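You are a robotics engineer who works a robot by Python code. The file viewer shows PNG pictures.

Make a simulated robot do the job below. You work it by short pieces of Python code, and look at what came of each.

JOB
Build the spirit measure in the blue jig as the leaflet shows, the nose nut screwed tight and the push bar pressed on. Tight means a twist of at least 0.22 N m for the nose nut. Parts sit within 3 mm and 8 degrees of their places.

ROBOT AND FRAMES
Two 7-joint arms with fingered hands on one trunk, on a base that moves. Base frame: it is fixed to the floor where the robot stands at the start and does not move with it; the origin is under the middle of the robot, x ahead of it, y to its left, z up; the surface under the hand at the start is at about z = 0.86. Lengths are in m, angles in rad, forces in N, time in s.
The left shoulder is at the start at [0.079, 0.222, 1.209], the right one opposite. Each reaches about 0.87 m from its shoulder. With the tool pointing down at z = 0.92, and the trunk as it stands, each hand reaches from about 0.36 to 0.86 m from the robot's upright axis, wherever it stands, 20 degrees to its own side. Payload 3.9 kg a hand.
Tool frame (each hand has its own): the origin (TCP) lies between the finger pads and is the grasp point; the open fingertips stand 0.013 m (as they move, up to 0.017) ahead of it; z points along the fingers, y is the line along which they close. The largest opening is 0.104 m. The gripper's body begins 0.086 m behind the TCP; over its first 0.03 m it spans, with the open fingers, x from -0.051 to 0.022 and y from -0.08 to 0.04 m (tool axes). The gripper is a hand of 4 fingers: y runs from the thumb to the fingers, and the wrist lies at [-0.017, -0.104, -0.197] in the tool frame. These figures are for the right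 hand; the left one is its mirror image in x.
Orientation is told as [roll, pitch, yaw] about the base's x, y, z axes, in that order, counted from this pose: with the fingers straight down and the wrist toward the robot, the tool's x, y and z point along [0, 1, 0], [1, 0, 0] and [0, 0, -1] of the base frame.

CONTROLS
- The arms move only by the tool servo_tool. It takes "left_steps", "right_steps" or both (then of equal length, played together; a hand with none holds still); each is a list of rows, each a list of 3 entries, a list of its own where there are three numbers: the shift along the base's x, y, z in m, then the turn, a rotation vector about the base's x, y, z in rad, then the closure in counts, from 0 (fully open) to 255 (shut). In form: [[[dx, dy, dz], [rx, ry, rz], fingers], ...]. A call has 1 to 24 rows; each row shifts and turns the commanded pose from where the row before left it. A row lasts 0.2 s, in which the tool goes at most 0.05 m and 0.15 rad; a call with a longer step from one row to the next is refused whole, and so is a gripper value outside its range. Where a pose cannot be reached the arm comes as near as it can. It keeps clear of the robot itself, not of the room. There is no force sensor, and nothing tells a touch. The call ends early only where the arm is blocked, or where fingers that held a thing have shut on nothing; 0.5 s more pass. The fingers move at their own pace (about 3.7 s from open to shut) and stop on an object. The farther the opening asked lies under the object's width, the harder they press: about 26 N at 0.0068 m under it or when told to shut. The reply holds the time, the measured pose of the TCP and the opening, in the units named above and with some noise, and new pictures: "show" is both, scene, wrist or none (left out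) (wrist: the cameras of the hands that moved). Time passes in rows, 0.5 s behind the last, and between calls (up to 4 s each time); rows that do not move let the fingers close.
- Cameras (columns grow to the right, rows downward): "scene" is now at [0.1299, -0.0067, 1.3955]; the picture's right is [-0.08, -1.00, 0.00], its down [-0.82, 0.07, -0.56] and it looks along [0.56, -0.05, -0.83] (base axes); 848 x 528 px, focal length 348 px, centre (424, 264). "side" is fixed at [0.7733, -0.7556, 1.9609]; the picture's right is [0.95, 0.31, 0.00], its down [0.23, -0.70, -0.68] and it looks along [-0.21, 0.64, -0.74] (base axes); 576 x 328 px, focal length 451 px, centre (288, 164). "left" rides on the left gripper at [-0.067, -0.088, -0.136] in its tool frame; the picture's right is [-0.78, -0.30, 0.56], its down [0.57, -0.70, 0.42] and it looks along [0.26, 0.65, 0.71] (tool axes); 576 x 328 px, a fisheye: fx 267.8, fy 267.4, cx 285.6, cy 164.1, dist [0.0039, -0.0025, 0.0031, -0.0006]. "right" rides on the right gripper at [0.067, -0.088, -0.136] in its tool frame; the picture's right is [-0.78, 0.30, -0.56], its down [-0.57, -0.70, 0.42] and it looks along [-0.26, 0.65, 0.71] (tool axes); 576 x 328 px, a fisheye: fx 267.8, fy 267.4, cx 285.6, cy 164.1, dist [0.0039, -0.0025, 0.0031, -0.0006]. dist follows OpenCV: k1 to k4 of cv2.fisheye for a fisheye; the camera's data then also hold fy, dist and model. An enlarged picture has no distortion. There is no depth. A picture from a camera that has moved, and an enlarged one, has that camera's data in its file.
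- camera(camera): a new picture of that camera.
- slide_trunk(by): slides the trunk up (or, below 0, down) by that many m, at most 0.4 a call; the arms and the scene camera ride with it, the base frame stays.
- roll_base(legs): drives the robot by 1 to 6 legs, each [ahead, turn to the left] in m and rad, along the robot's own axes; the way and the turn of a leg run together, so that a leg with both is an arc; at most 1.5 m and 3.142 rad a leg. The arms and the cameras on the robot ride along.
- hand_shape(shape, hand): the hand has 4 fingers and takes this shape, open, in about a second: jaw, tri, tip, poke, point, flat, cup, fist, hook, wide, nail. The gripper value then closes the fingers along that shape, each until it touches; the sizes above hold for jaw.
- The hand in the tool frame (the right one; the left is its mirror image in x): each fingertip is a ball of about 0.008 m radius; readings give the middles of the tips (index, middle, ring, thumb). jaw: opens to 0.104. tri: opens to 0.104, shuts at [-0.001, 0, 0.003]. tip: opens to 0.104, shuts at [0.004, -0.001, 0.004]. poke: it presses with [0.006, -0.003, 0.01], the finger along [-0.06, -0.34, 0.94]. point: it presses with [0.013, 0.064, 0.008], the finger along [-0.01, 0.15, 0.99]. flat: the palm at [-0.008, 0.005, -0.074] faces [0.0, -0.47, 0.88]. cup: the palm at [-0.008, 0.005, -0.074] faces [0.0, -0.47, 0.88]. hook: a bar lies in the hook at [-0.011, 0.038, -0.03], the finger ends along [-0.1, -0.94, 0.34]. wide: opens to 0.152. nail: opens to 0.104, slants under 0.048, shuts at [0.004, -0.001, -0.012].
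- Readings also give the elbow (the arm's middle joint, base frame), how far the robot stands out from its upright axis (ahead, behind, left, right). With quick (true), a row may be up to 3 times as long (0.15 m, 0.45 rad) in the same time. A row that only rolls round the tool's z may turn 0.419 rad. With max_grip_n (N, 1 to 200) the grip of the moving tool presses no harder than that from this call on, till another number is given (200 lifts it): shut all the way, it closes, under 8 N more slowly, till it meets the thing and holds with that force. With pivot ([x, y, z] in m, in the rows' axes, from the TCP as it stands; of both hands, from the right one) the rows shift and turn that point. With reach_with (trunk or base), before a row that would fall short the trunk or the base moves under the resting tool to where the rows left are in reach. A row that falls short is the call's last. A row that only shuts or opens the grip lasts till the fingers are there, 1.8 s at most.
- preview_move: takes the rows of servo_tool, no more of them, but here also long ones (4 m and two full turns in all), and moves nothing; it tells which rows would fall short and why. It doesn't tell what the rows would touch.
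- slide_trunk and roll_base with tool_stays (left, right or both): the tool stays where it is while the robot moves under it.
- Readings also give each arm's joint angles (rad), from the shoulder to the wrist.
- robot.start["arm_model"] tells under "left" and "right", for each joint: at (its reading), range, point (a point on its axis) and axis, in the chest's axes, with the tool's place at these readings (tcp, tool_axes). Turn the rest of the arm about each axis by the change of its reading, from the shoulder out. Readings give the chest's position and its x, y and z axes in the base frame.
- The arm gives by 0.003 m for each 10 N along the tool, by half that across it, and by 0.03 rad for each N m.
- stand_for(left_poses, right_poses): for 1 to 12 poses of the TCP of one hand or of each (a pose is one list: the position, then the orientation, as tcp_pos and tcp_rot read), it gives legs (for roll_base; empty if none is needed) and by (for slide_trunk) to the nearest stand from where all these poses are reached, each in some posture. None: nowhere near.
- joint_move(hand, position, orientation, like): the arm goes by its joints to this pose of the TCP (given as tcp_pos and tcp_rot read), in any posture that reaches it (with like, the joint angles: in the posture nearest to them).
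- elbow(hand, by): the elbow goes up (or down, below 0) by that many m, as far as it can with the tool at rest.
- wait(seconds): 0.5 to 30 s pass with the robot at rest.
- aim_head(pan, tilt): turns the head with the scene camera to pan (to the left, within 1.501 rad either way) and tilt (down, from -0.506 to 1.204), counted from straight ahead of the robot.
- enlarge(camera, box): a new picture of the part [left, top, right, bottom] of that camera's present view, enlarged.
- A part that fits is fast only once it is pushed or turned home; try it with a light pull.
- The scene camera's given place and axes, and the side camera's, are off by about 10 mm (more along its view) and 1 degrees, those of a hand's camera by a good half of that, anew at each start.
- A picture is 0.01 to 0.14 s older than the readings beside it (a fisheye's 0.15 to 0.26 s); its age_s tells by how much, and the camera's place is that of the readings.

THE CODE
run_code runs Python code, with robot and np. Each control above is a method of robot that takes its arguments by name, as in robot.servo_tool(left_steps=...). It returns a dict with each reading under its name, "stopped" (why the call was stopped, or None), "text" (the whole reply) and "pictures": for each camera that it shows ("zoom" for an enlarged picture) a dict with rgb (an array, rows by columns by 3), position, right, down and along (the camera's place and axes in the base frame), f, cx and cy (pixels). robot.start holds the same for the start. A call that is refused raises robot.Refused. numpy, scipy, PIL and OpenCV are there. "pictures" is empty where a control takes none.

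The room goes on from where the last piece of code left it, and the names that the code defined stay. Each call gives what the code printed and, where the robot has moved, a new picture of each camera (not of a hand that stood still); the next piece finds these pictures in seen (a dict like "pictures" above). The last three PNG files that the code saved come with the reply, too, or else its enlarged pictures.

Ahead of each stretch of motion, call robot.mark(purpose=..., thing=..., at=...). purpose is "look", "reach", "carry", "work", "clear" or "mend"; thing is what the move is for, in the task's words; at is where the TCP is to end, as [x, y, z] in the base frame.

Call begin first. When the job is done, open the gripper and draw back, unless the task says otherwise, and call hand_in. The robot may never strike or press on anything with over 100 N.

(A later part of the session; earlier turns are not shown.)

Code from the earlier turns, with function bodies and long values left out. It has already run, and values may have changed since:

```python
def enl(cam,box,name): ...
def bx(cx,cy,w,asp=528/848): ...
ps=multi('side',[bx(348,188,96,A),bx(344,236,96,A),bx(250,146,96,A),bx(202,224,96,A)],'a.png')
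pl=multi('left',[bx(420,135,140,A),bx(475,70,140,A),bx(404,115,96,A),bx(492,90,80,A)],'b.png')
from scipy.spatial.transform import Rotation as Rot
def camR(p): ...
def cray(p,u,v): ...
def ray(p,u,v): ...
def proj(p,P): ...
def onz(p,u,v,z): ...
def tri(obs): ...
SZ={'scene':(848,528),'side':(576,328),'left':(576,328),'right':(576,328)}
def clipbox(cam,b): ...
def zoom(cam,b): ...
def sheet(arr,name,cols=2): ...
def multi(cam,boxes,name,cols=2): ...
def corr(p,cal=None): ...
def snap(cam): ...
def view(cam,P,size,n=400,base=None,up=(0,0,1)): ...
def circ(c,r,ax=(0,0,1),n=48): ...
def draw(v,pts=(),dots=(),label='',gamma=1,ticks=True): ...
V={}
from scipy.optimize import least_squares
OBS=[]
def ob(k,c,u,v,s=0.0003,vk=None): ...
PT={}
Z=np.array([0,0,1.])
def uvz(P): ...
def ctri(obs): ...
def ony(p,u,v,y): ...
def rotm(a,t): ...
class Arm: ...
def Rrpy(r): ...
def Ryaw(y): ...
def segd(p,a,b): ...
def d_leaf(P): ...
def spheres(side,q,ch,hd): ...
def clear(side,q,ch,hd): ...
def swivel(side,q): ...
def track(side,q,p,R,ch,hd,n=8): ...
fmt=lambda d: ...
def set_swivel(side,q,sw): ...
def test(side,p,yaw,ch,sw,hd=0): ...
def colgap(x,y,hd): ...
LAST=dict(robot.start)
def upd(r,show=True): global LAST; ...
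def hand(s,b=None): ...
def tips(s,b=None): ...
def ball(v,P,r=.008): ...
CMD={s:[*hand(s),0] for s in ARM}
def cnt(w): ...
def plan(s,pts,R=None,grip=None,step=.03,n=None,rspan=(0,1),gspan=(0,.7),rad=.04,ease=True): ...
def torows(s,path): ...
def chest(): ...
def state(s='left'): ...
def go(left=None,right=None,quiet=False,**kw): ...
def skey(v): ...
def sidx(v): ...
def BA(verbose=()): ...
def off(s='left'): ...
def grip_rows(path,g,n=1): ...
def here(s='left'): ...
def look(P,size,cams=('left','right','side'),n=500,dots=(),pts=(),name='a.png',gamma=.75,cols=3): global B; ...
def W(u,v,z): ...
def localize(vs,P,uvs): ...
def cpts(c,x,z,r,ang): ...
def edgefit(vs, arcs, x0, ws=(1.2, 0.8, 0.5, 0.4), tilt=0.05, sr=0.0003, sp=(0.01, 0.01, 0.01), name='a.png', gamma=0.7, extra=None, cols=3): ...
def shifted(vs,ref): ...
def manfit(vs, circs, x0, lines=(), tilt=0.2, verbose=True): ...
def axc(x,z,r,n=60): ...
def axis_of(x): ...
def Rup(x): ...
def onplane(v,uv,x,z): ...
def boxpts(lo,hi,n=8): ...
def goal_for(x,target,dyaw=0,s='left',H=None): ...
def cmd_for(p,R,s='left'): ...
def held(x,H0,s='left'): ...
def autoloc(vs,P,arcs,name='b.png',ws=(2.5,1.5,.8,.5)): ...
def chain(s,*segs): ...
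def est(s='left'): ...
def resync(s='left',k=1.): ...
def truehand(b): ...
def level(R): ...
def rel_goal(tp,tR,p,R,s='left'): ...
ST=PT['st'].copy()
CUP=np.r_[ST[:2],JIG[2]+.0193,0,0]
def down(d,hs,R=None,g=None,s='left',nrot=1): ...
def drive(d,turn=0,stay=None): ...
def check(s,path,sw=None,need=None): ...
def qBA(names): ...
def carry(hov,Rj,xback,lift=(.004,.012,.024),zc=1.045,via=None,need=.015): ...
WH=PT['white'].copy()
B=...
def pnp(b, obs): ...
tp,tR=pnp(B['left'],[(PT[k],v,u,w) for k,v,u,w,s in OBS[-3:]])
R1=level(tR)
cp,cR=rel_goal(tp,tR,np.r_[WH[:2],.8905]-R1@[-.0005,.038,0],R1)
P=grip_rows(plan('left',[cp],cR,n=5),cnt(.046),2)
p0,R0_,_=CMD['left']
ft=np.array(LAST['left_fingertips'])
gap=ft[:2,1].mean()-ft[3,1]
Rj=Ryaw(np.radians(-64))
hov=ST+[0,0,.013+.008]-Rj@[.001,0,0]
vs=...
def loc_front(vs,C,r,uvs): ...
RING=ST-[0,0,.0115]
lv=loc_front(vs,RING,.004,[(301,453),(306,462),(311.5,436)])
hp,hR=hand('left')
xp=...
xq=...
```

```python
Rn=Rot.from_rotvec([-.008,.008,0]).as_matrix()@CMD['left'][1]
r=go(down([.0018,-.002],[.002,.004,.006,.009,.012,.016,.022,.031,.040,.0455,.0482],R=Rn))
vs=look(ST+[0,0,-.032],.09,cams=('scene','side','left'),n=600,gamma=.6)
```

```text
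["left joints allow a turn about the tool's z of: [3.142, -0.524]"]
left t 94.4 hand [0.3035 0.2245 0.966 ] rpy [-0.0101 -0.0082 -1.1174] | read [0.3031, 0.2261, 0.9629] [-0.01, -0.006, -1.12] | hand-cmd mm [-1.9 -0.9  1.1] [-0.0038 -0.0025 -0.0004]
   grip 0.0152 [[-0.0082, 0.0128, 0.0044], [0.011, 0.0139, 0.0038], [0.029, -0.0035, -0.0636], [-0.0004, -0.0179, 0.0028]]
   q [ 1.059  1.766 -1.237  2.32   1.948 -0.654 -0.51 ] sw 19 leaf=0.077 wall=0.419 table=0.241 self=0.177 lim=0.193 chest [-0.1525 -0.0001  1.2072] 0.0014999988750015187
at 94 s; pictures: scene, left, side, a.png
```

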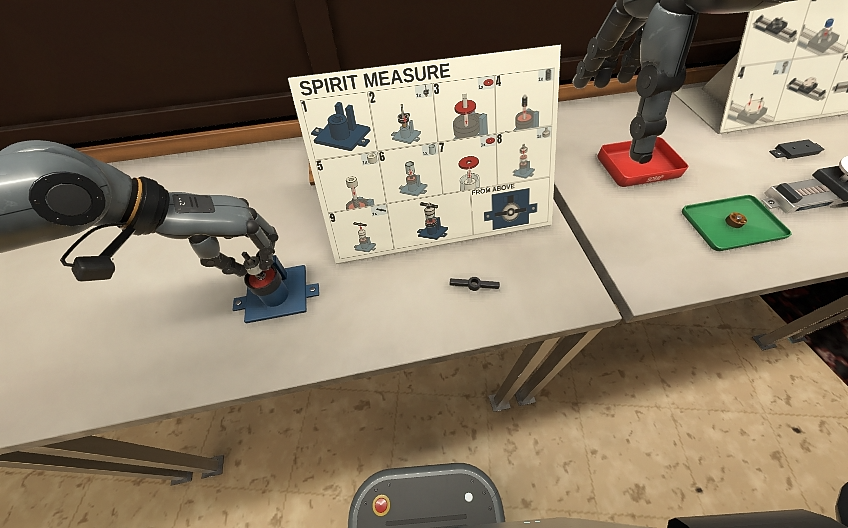

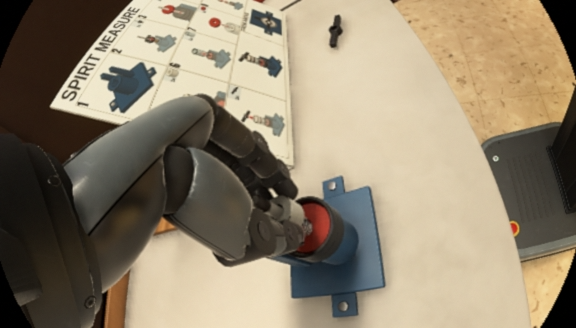

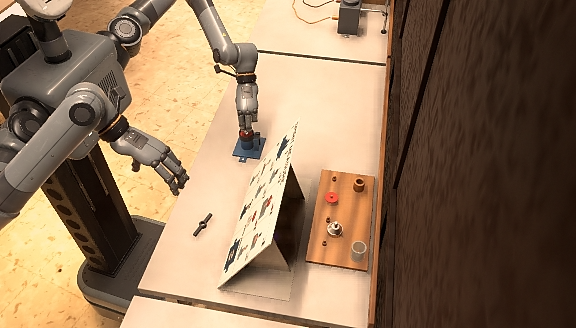

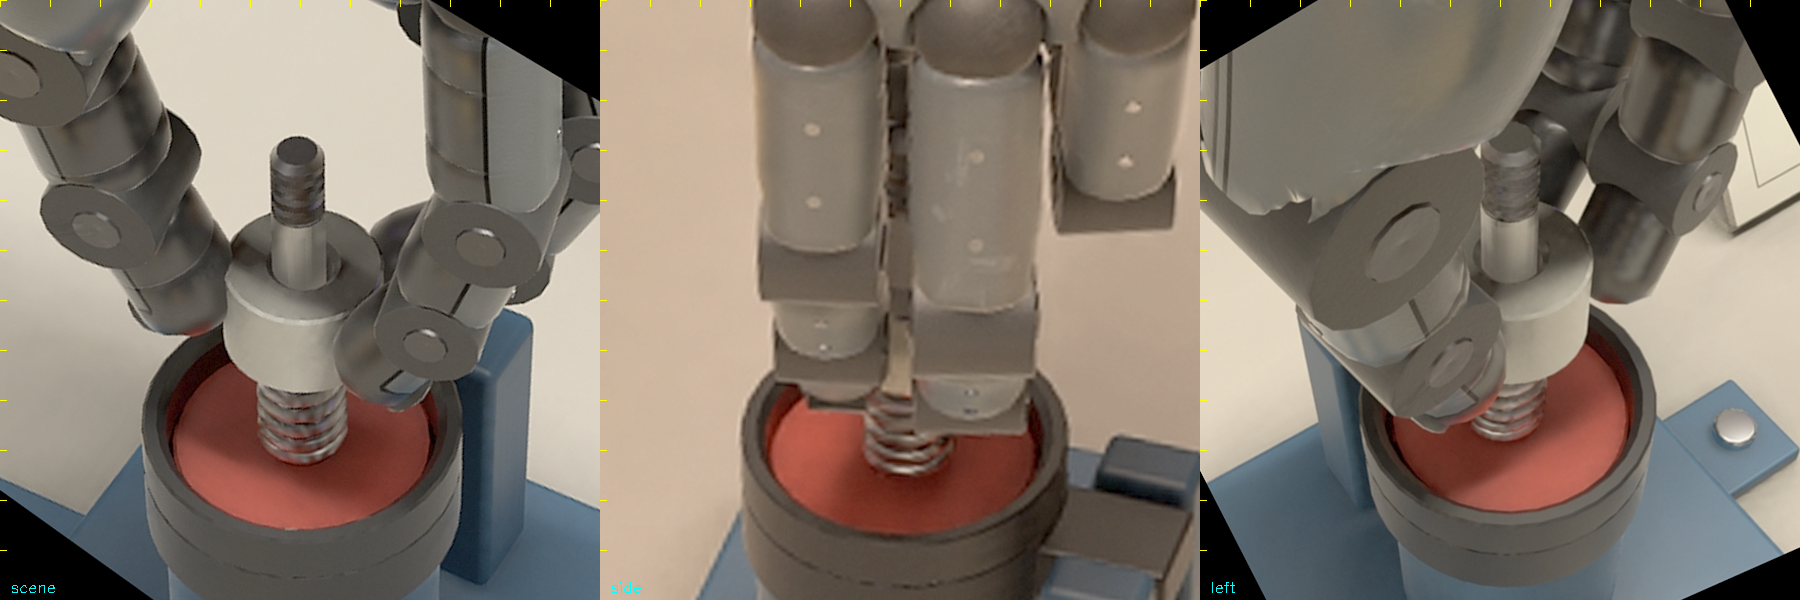

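```python
def leave(w0,w1,Rn,out,thing,up=.07):
    p0,R0_,_=CMD['left']
    P=chain('left',lambda:[(p0,R0_,cnt(w0))],lambda:plan('left',[p0+[0,0,up],out],Rn,cnt(w1),step=.035,rspan=(.4,1),gspan=(.3,1),rad=.025))
    if not check('left',P): print('NOT MOVED');return False
    robot.mark(purpose='clear',thing=thing,at=list(map(float,out)))
    return not go(P,quiet=True)['stopped']
resync(k=.7)
GL=PT['glass'].copy();Rs=Ryaw(np.radians(-77))
if leave(.036,.055,Rs,[.40,.255,1.035],'white piston'):
    vs=look(CUP[:3]+[0,0,.025],.1,cams=('scene','side','left'),n=500,gamma=.7,name='b.png',dots=[circ(np.r_[ST[:2],.9665],.012)])
    robot.mark(purpose='reach',thing='glass tube',at=[*GL[:2],.9155])
    r=drive(.14-chest()[0][0])
    pre=np.r_[GL[:2],.938]-Rs@[.0008,.0005,0]
    P=plan('left',[pre+[-.012,.06,.07],pre+[0,0,.035],pre],Rs,step=.033,rad=.04)
    if not r['stopped'] and check('left',P):
        r=go(P)
        B={c:snap(c) for c in SZ};ims=[]
        for k in ['nut','glass','glassb']:
            V[k+'_e','left']=v=view('left',PT[k],.06,base=B['left']); ims.append(draw(v,pts=[PT[k]],label=k,gamma=.8))
        T=tips('left',B['left'])
        for c in('side','right','left'):
            v=view(c,GL,.13,base=B[c]);ims.append(draw(v,gamma=.7,dots=[ball(v,t,.0075) for t in T[[0,1,3]]]))
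        sheet(ims,'a.png',3)
```

```text
left 7 rows; min leaf=0.058 wall=0.313 table=0.243 self=0.176 lim=0.187 | end leaf=0.058 wall=0.313 table=0.308 self=0.260 lim=0.655 sw 11 [ 1.21  1.5  -1.12  1.8   2.21 -1.1  -0.89] every row is in reach
["left joints allow a turn about the tool's z of: [2.443, -3.316]"]
base [0.1344, 0.0007, 0.007] [0.1355 0.0013 1.2073] 0.0046 t 99.4
left 13 rows; min leaf=0.042 wall=0.007 table=0.217 self=0.228 lim=0.674 | end leaf=0.042 wall=0.007 table=0.217 self=0.228 lim=0.972 sw 5 [ 1.41  0.57 -1.38  1.39  1.74 -0.8  -0.35] every row is in reach
["left joints allow a turn about the tool's z of: [0.698, -2.618]"]
left t 102.4 hand [ 0.7525 -0.0826  0.9368] rpy [-0.0016 -0.0023 -1.3425] | read [0.7523, -0.0821, 0.9359] [-0.002, -0.002, -1.342] | hand-cmd mm [ 2.7 -1.7 -1.2] [-0.0026  0.001   0.0014]
   grip 0.0533 [[-0.0099, 0.0355, 0.0047], [0.0112, 0.0342, 0.004], [0.0295, -0.0067, -0.0539], [-0.0007, -0.0364, 0.0027]]
   q [ 1.403  0.571 -1.381  1.395  1.735 -0.794 -0.351] sw 5 leaf=0.043 wall=0.006 table=0.214 self=0.227 lim=0.972 chest [0.137  0.001  1.2084] 0.004399971605663162
at 102 s; pictures: scene, right, left, side, b.png, a.png
```

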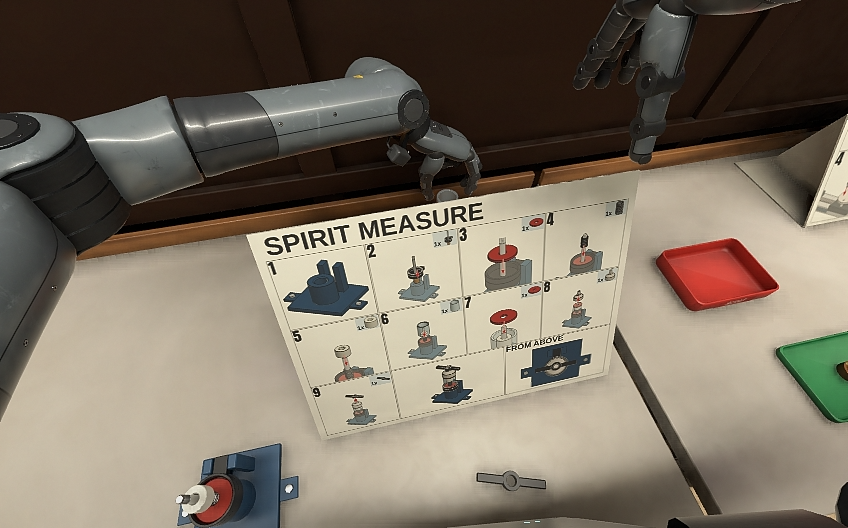

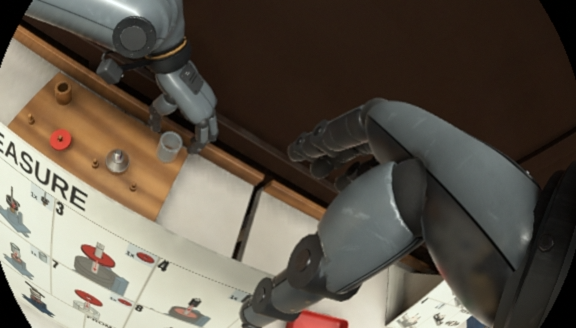

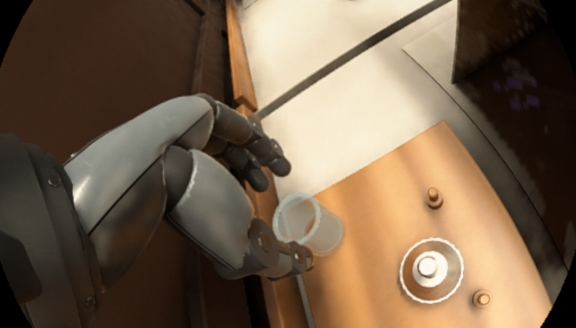

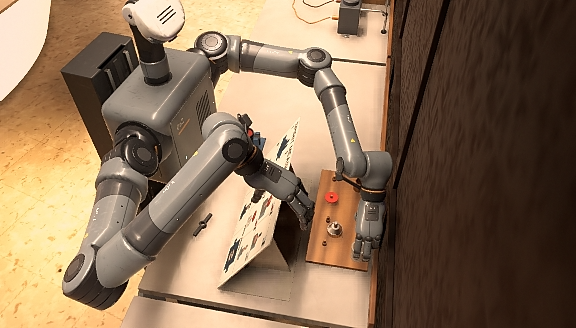

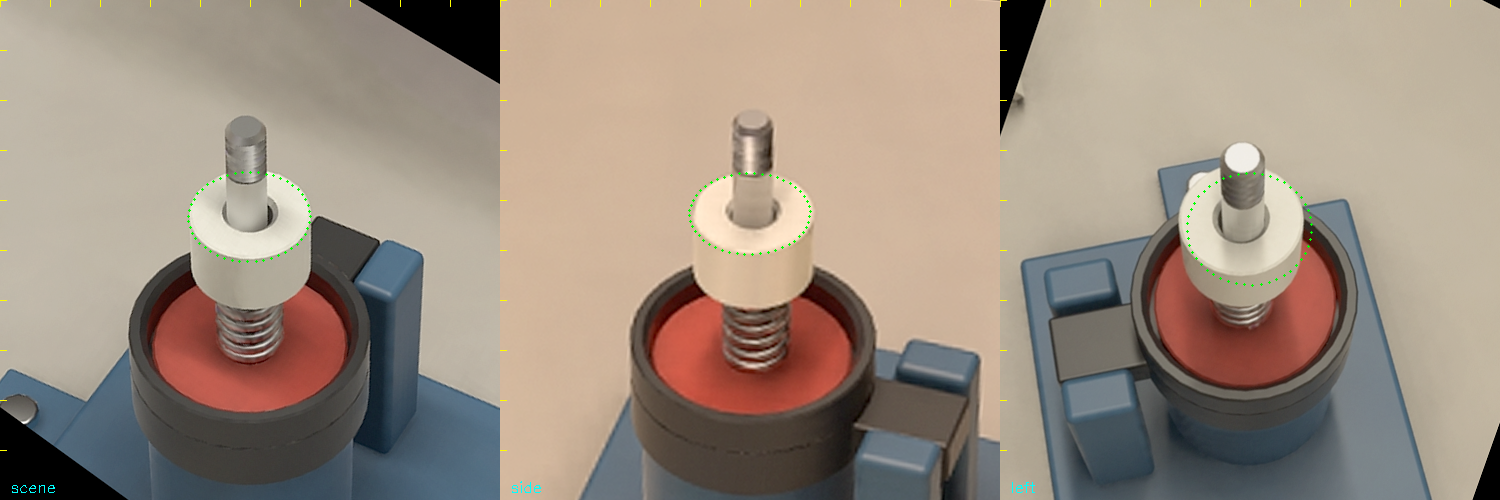

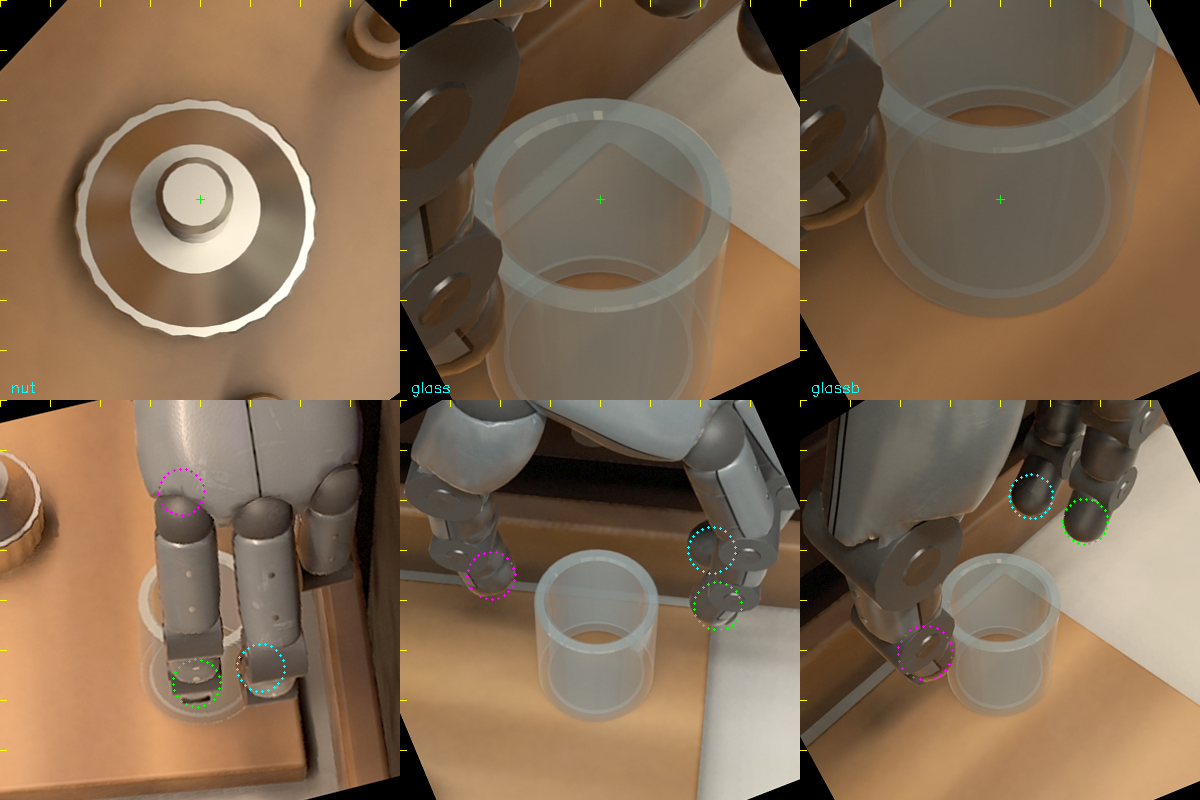

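```python
tp,tR=pnp(B['left'],[(PT[k],V[k+'_e','left'],u,w) for k,u,w in[('nut',194,195),('glass',199,203),('glassb',199,198)]])
print('glass',tR.T@(GL-tp));R1=level(tR)
cp,cR=rel_goal(tp,tR,GL-[0,0,.0105]-R1@[.0006,.0003,.0036],R1)
r=go(grip_rows(plan('left',[cp],cR,n=4),255),max_grip_n=9)
vs=look(GL+[0,0,-.012],.1,cams=('left','right','side'),n=500,dots=[circ(GL,.02),circ(PT['glassb'],.02)])
```

```text
pnp [ 0.6  0.4  1.  -1.   0.6  1.8] cost 4.5
glass [-0.0006 -0.001   0.0167]
["left joints allow a turn about the tool's z of: [0.698, -2.618]"]
left t 105.2 hand [ 0.7516 -0.0802  0.9139] rpy [-0.0001 -0.0046 -1.3403] | read [0.7498, -0.0811, 0.9123] [0.0, -0.002, -1.342] | hand-cmd mm [ 3.1 -0.2 -0.5] [-0.0064  0.0005  0.0035]
   grip 0.0311 [[-0.009, 0.023, 0.0032], [0.0108, 0.0233, 0.004], [0.03, -0.0073, -0.0604], [-0.0002, -0.026, 0.0022]]
   q [ 1.367  0.555 -1.395  1.381  1.71  -0.764 -0.365] sw 5 leaf=0.035 wall=0.008 table=0.190 self=0.226 lim=0.956 chest [0.137  0.0006 1.2083] 0.004399971605663162
at 105 s; pictures: scene, left, side, a.png
```

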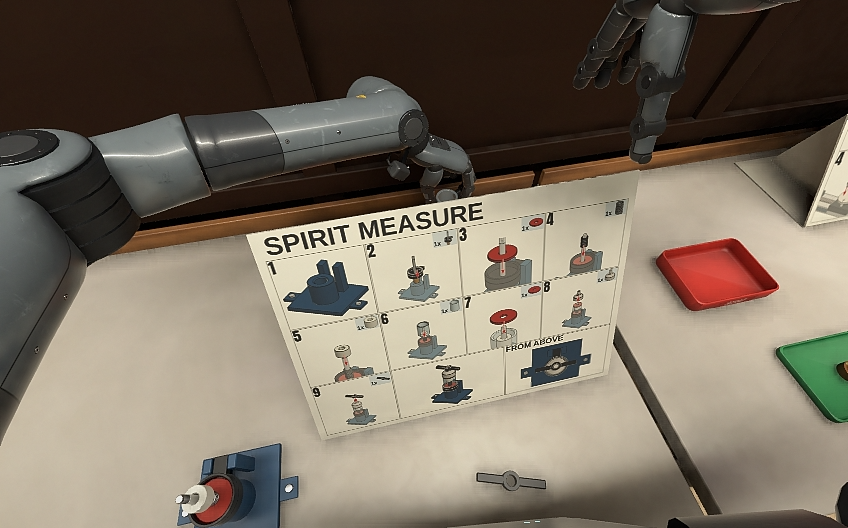

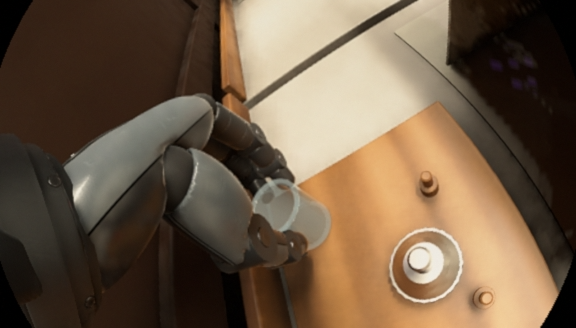

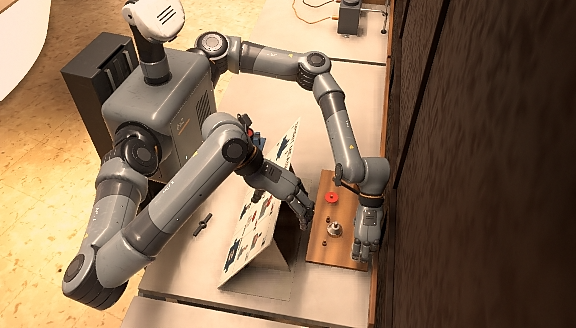

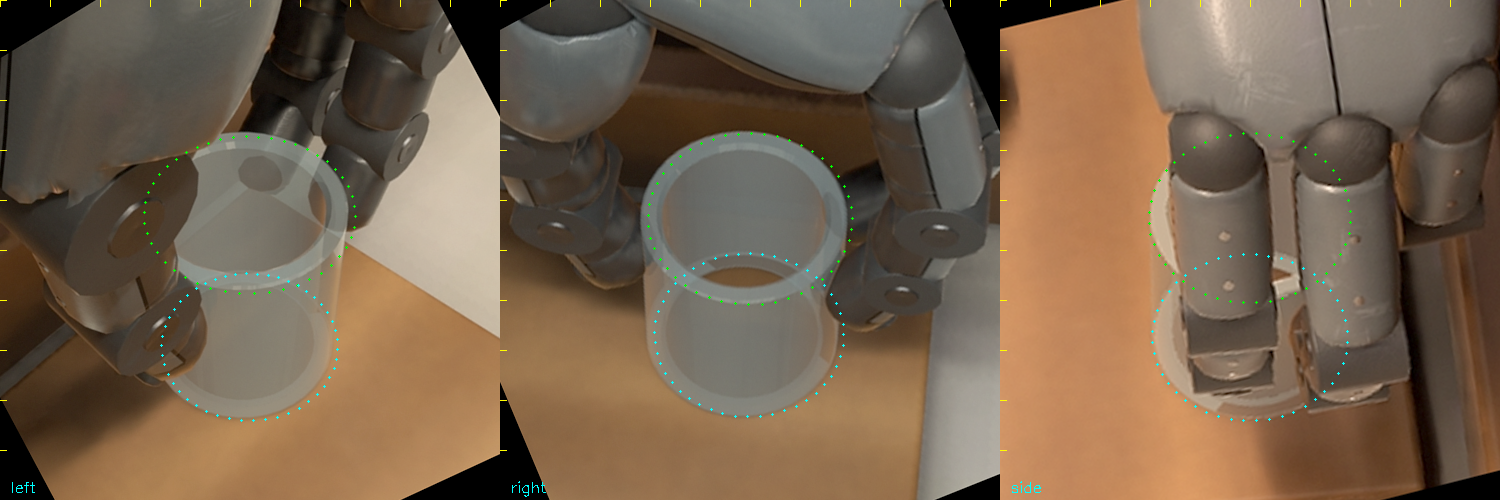

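```python
resync(k=.8)
Rj=Ryaw(np.radians(-64))
hov=np.r_[ST[:2],.974+.037]-Rj@[.001,0,0]
p0=CMD['left'][0].copy()
robot.mark(purpose='carry',thing='glass tube, into the cup',at=[*ST[:2],.965])
if carry(hov,Rj,-.15,zc=1.065,via=[np.r_[p0[:2],.985],W(.70,.15,1.055)]):
    vs=look(np.r_[ST[:2],.972],.12,cams=('scene','side','left'),n=600,pts=[ST],dots=[axc(CUP,0,.025)])
```

```text
left 17 rows; min leaf=0.036 wall=0.007 table=0.196 self=0.189 lim=0.263 | end leaf=0.098 wall=0.118 table=0.322 self=0.189 lim=0.263 sw 17 [ 1.22  1.87 -1.12  2.25  2.2  -0.89 -0.57] every row is in reach
["left joints allow a turn about the tool's z of: [2.967, -0.524]"]
left t 109.1 hand [0.6035 0.2496 1.0654] rpy [ 0.0001  0.0049 -1.1235] | read [0.6032, 0.2497, 1.0644] [0.001, 0.003, -1.121] | hand-cmd mm [0.8 0.3 0.4] [ 0.0045  0.002  -0.0065]
   grip 0.0309 [[-0.009, 0.023, 0.0032], [0.0108, 0.0233, 0.004], [0.0301, -0.0049, -0.0639], [-0.0002, -0.026, 0.0022]]
   q [ 1.199  1.868 -1.091  2.253  2.203 -0.899 -0.574] sw 17 leaf=0.098 wall=0.118 table=0.321 self=0.188 lim=0.260 chest [0.1388 0.0007 1.2077] 0.004399971605663162
base [-0.1484, -0.0004, 0.005] [-0.153  -0.0012  1.2078] 0.0045 t 110.9
left 4 rows; min leaf=0.097 wall=0.410 table=0.290 self=0.176 lim=0.185 | end leaf=0.097 wall=0.418 table=0.290 self=0.176 lim=0.185 sw 18 [ 1.12  1.82 -1.16  2.33  2.04 -0.75 -0.5 ] every row is in reach
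["left joints allow a turn about the tool's z of: [3.142, -0.349]"]
left t 112.1 hand [0.3086 0.227  1.0089] rpy [-0.0025  0.005  -1.1239] | read [0.3079, 0.2273, 1.0088] [-0.002, 0.006, -1.124] | hand-cmd mm [ 4.9 -0.4 -2.1] [ 0.0034  0.0044 -0.0068]
   grip 0.0316 [[-0.0089, 0.0244, 0.0035], [0.0108, 0.0233, 0.004], [0.0296, -0.0042, -0.0646], [-0.001, -0.0259, 0.0033]]
   q [ 1.108  1.812 -1.148  2.327  2.037 -0.756 -0.501] sw 18 leaf=0.093 wall=0.413 table=0.288 self=0.176 lim=0.186 chest [-0.1479 -0.0005  1.2083] 0.00449996962536905
at 112 s; pictures: scene, right, left, side, a.png
```

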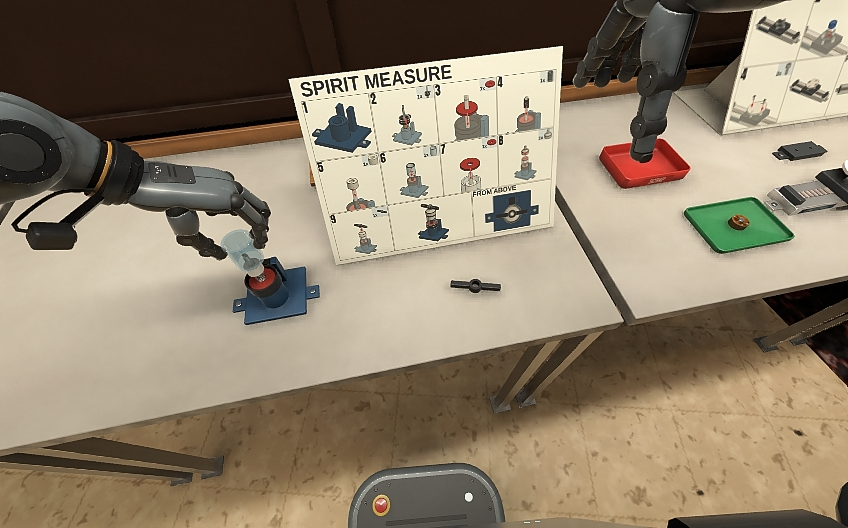

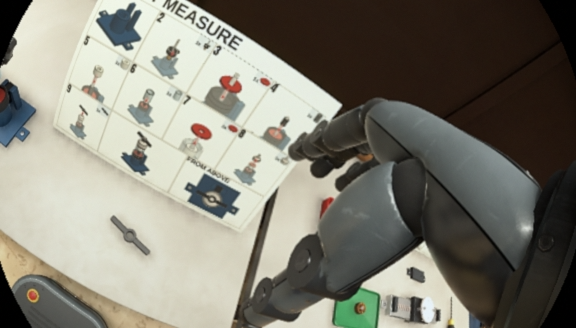

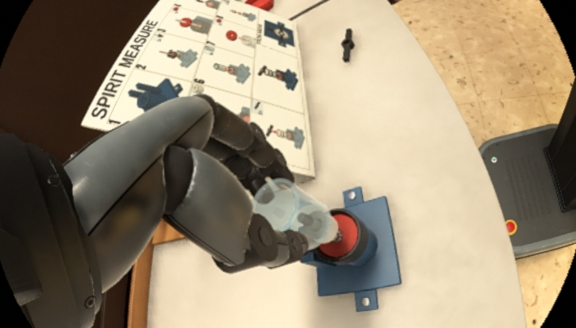

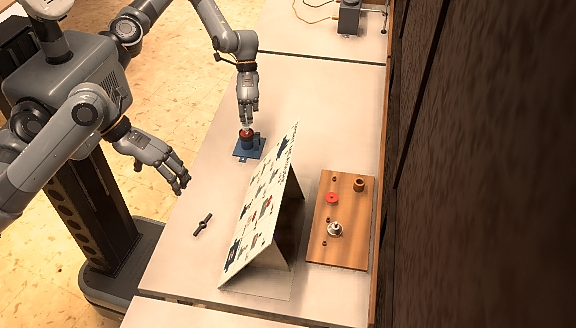

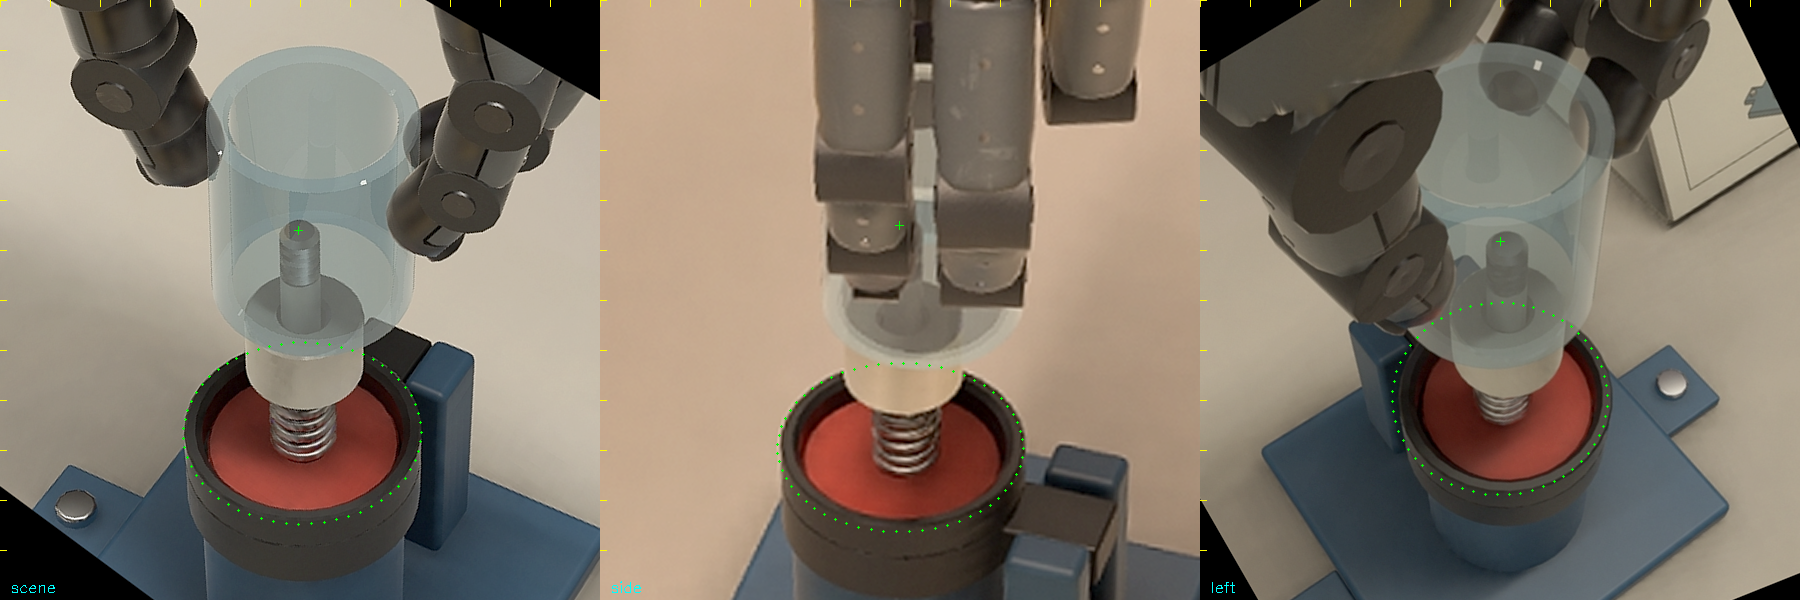

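```python
lv=loc_front(vs,CUP[:3]-[0,0,.0193],.025,[(304,581),(303,596),(306,526)])
hp,hR=hand('left')
xg=manfit(lv,[(0,0,.02,.0003,{0:[(206,120),(314,46),(421,120),(314,195),(240,66),(388,66)],2:[(415,135),(300,41),(375,65),(295,225)],1:[(323,64),(323,200)]}),
   (-.0445,.0005,.02,.0003,{0:[(212,290),(312,362),(413,290),(245,345),(385,340)],2:[(295,369),(391,290),(360,348)],1:[(321,368),(224,305),(420,303),(255,352),(390,349)]})],hp+[0,0,.008])
print('top',xg[:3]-ST,'bottom',xg[:3]-.045*axis_of(xg)-ST)
xg2=edgefit(lv,[(0,.02,{0:[(110,255)],2:[(100,190)]}),(-.0445,.02,{0:[(-90,90)],1:[(-80,80)],2:[(-30,90)]})],xg[:5],ws=(.8,.5),tilt=.1)
print('top',xg2[:3]-ST,'bottom',xg2[:3]-.045*axis_of(xg2)-ST)
```

```text
local scene [ 0.1 -0.2 -0.1]
 local side [-0.1 -0.7 -0.6]
 local left [ 0.6  1.3 -0. ]
fit [0.3098 0.2278 1.0177] tilt [ 0.0181 -0.0032] z [  0.  -45.8] r [20.35 19.84] sd [0.19 0.16 0.16 5.29 5.26] 
 res [-0.1  0.3  0.1  0.2  0.1  0.4 -0.3  0.1 -0.1  0.1 -0.3 -0.1  0.2  0.5  0.5  0.8  0.6 -0.  -0.7 -0.2 -0.5 -0.1 -0.3  0.1 -0.7]
top [ 0.0053 -0.      0.0257] bottom [ 0.0045  0.0001 -0.0193]
fit [0.3105 0.2281 1.0172] tilt [0.0299 0.0056] r [20.45 20.18] sd [0.24 0.15 0.15 7.54 5.62] inliers 101 / 143
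top [0.0059 0.0003 0.0252] bottom [ 0.0046  0.     -0.0198]
at 112 s; pictures: a.png
```

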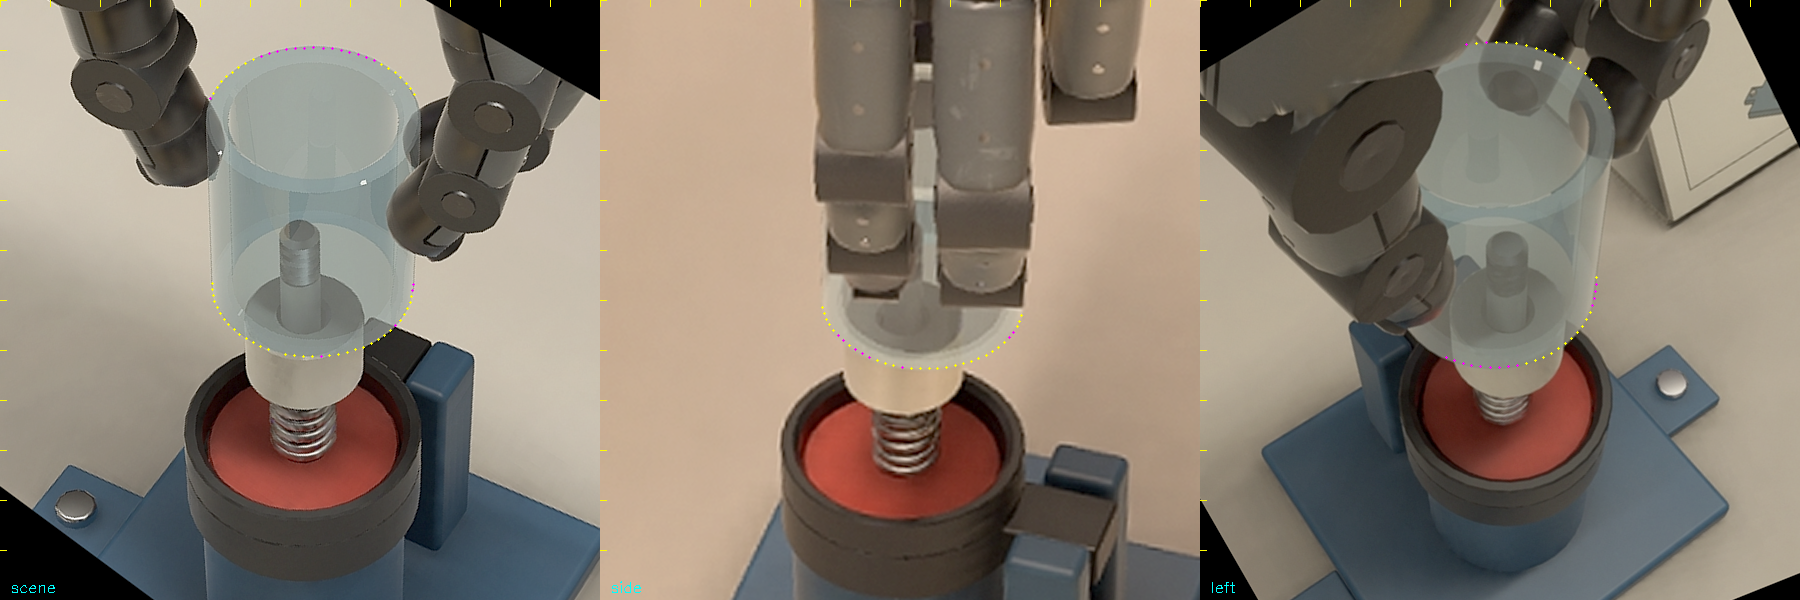

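```python
xm=(xg[:5]+xg2[:5])/2
def goal_loc(x,target,lv,dyaw=0,s='left'):
    hp,hR=hand(s);hp=hp+[v for v in lv if v['cam']==s][0].get('sh',0);D=rotm(Z,dyaw)@Rup(x)
    return CMD[s][0]+(np.array(target)+D@(hp-x[:3])-hp),D@CMD[s][1]
cp,cR=goal_loc(xm,np.r_[ST[:2],.9284+.045],lv)
print(cp-CMD['left'][0])
H_=CMD['left'][0][2]-cp[2]
r=go([(cp+[0,0,h],cR,255) for h in(H_-.001,H_-.004,H_-.012,.022,.013,.008,.005,.003,.0012,0)])
GT=np.r_[ST[:2],.9731]
vs=look(np.r_[ST[:2],.955],.1,cams=('scene','side','left'),n=600,dots=[axc(CUP,0,.025),circ(GT,.02)])
```

```text
[-0.0054 -0.0001 -0.0441]
["left joints allow a turn about the tool's z of: [3.142, -0.349]"]
left t 114.4 hand [0.3039 0.2276 0.9664] rpy [ 0.0179 -0.0045 -1.1229] | read [0.3018, 0.2268, 0.966] [0.017, -0.006, -1.121] | hand-cmd mm [ 5.6  0.3 -0.5] [ 0.0026  0.0059 -0.0058]
   grip 0.0317 [[-0.0089, 0.0244, 0.0035], [0.0108, 0.0233, 0.004], [0.0296, -0.0042, -0.0646], [-0.001, -0.0259, 0.0033]]
   q [ 1.019  1.791 -1.201  2.351  1.915 -0.639 -0.499] sw 19 leaf=0.080 wall=0.420 table=0.244 self=0.172 lim=0.162 chest [-0.1476 -0.0005  1.2083] 0.00449996962536905
at 114 s; pictures: scene, left, side, a.png
```

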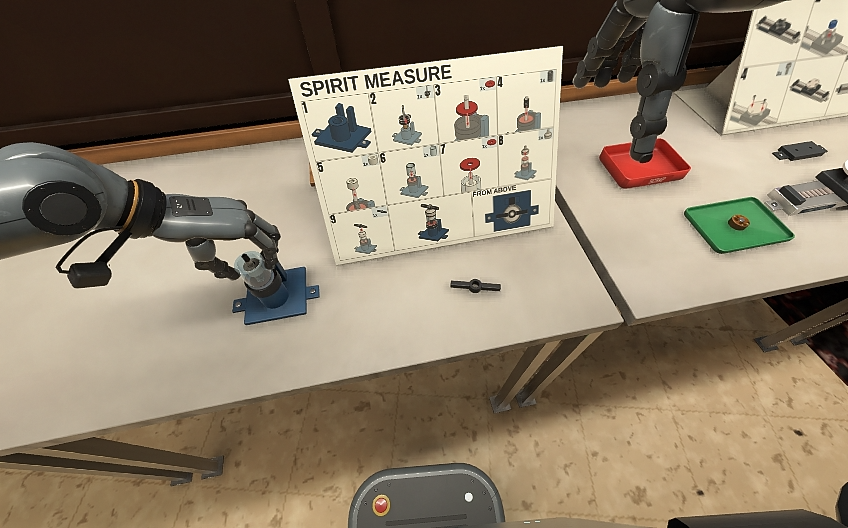

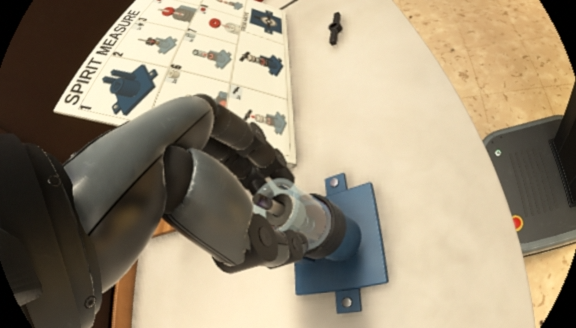

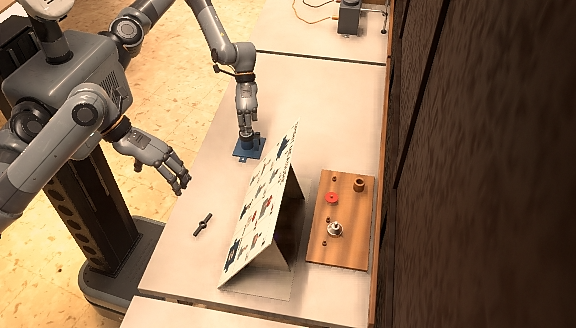

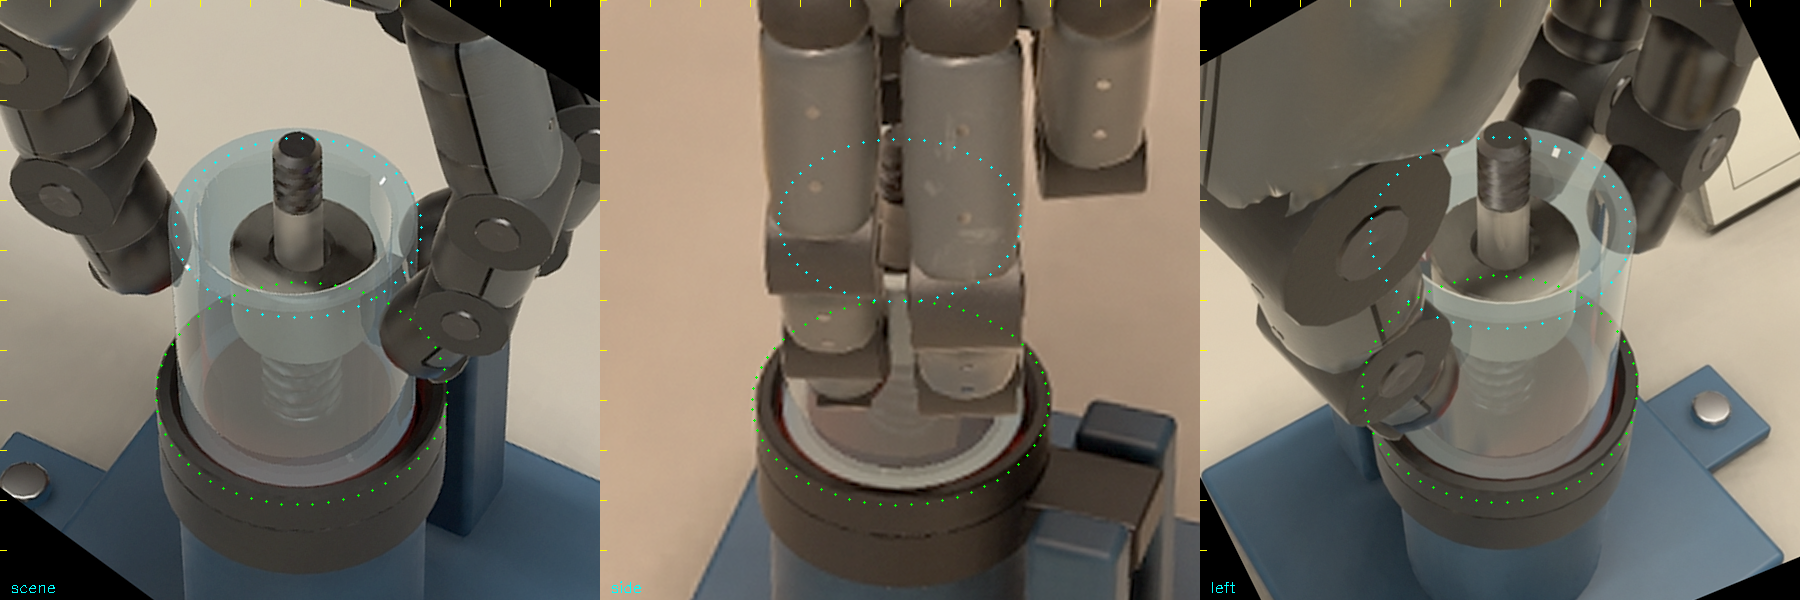

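```python
resync(k=.9)
W2=PT['w2'].copy();Rs=Ryaw(np.radians(-90))
def leave(w0,w1,Rn,out,thing,up=.07,pre=None):
    p0,R0_,g=CMD['left'];P0=[]
    if pre is not None: p0=p0+pre;P0=[(p0,R0_,g)]
    P=chain('left',lambda:P0+[(p0,R0_,cnt(w0))],lambda:plan('left',[p0+[0,0,up],out],Rn,cnt(w1),step=.035,rspan=(.4,1),gspan=(.3,1),rad=.025))
    if not check('left',P): print('NOT MOVED');return False
    robot.mark(purpose='clear',thing=thing,at=list(map(float,out)))
    return not go(P,quiet=True)['stopped']
if leave(.055,.055,Rs,[.45,.255,1.035],'glass tube',pre=np.array([.0007,0,-.0013])):
    vs=look(CUP[:3]+[0,0,.025],.09,cams=('scene','side','left'),n=600,gamma=.7,dots=[circ(GT,.02),axc(CUP,0,.025)])
for X in(0,.03,.06):
    q=np.array(LAST['left_joint angles']);ch=np.array([X,0,1.208])
    q1,ok=track('left',q,np.r_[W2[:2],.892],Rs,ch,0,n=12);print(X,ok,round(swivel('left',q1)),fmt(clear('left',q1,ch,0)))
```

```text
left 10 rows; min leaf=0.040 wall=0.240 table=0.244 self=0.169 lim=0.150 | end leaf=0.040 wall=0.240 table=0.302 self=0.289 lim=0.657 sw 5 [ 1.24  1.24 -1.07  1.45  2.2  -1.35 -1.15] every row is in reach
["left joints allow a turn about the tool's z of: [1.92, -3.84]"]
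0 True 3 leaf=0.022 wall=0.077 table=0.171 self=0.256 lim=0.874
0.03 True 4 leaf=0.022 wall=0.077 table=0.171 self=0.253 lim=0.899
0.06 True 5 leaf=0.022 wall=0.077 table=0.171 self=0.250 lim=0.899
at 118 s; pictures: scene, left, side, a.png
```

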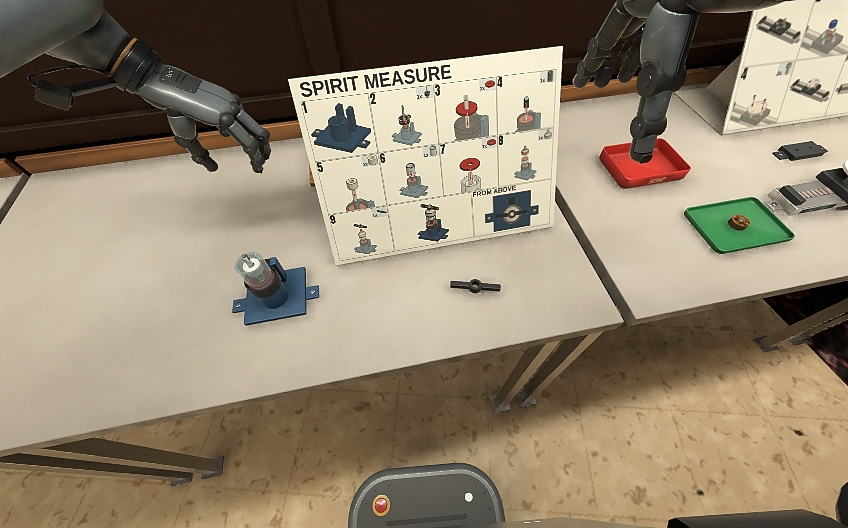

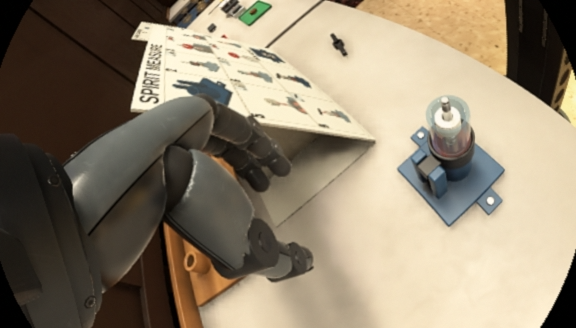

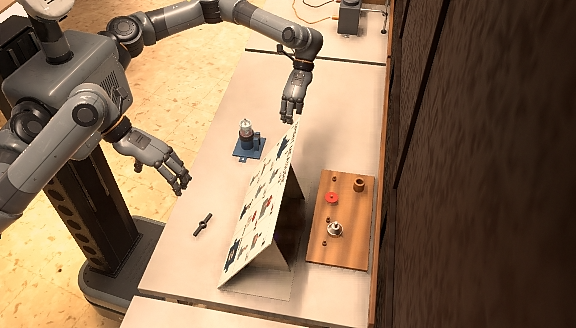

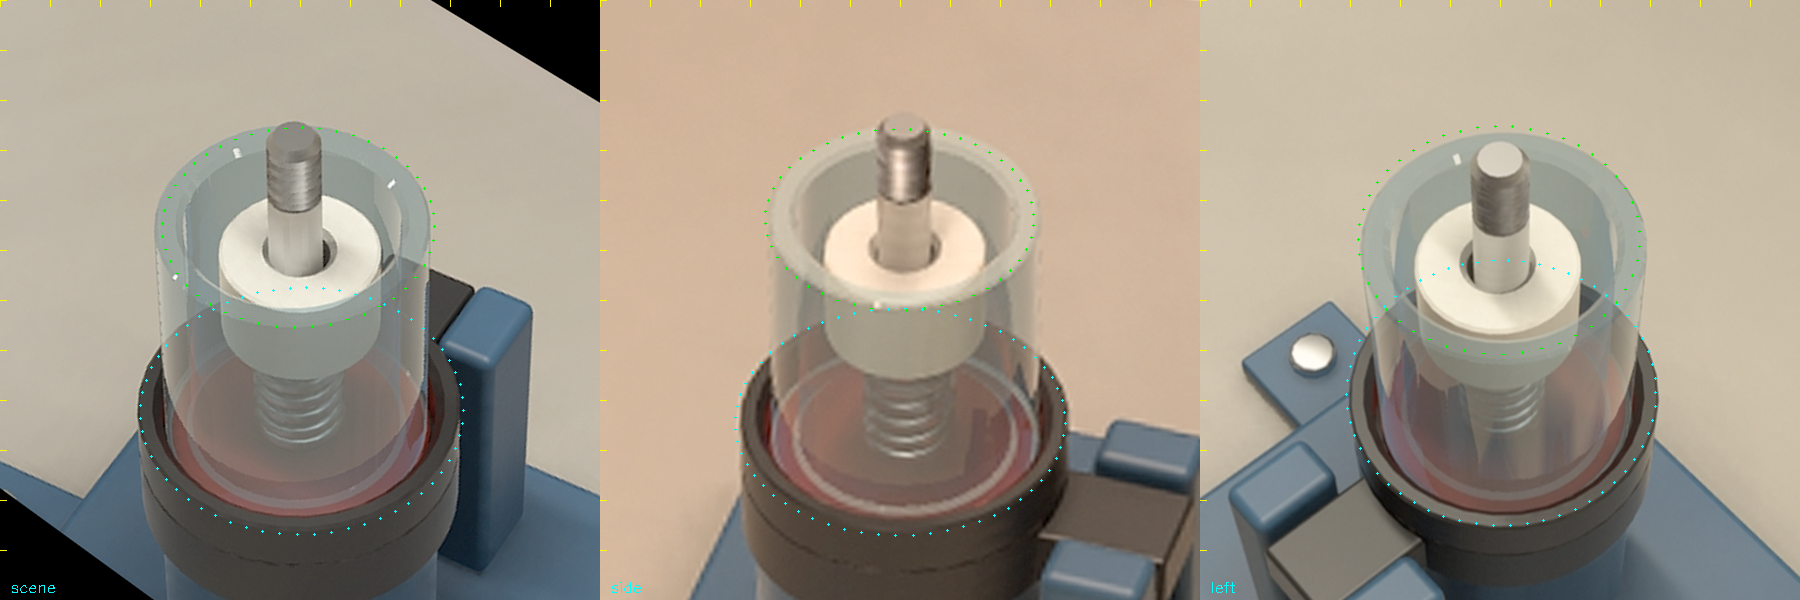

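```python
robot.mark(purpose='reach',thing='second red washer',at=[*W2[:2],.892])
r=drive(0-chest()[0][0])
pre=np.r_[W2[:2],.914]
P=plan('left',[pre+[0,.05,.06],pre+[0,0,.03],pre],Rs,step=.03,rad=.04)
if not r['stopped'] and check('left',P):
    r=go(P)
    B={c:snap(c) for c in SZ};ims=[]
    PG3=ctri([(ps[1],770-576,50),(pl[3],775-576,934-576)])[0];PG4=ctri([(ps[1],749-576,189),(pl[3],948-576,799-576)])[0]
    print('pegs rel nut',uvz(PG3-PT['nut']),uvz(PG4-PT['nut']),'rel w2',uvz(PG3-W2))
    PT['peg3']=PG3;PT['peg4']=PG4
    for k in ['w2','nut','peg3','peg4']:
        V[k+'_f','left']=v=view('left',PT[k],.06,base=B['left']); ims.append(draw(v,pts=[PT[k]],label=k,gamma=.8))
    for k in ['peg3','peg4']:
        V[k+'_f','side']=v=view('side',PT[k],.06,base=B['side']); ims.append(draw(v,pts=[PT[k]],label=k,gamma=.8))
    T=tips('left',B['left'])
    for c in('side','left'):
        v=view(c,W2+[0,-.015,.01],.14,base=B[c]);ims.append(draw(v,gamma=.7,dots=[ball(v,t,.0075) for t in T[[0,1,3]]]))
    sheet(ims,'a.png',4)
```

```text
base [0.0001, 0.0023, 0.005] [0.0018 0.0003 1.2064] 0.0039 t 119.7
left 9 rows; min leaf=0.024 wall=0.073 table=0.193 self=0.257 lim=0.674 | end leaf=0.024 wall=0.077 table=0.193 self=0.257 lim=0.867 sw 3 [ 1.24  0.79 -1.21  1.3   2.   -1.07 -1.01] every row is in reach
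["left joints allow a turn about the tool's z of: [0.698, -3.665]"]
left t 121.9 hand [0.6336 0.0861 0.9138] rpy [ 0.001  -0.0038 -1.5674] | read [0.6314, 0.0852, 0.9128] [0.0, -0.004, -1.57] | hand-cmd mm [-1.3  0.7 -0.2] [-0.0038 -0.001   0.0034]
   grip 0.0553 [[-0.0103, 0.0347, 0.0037], [0.0116, 0.0351, 0.0037], [0.0294, -0.0069, -0.0537], [0.0, -0.035, 0.0024]]
   q [ 1.232  0.798 -1.211  1.3    1.997 -1.066 -1.009] sw 3 leaf=0.022 wall=0.080 table=0.190 self=0.257 lim=0.865 chest [ 0.0001 -0.0002  1.2068] 0.0038999802271804463
pegs rel nut [-0.0244  0.0326 -0.0246] [-0.0236 -0.0469 -0.0248] rel w2 [ 0.0002 -0.0801  0.0078]
at 122 s; pictures: scene, right, left, side, a.png
```

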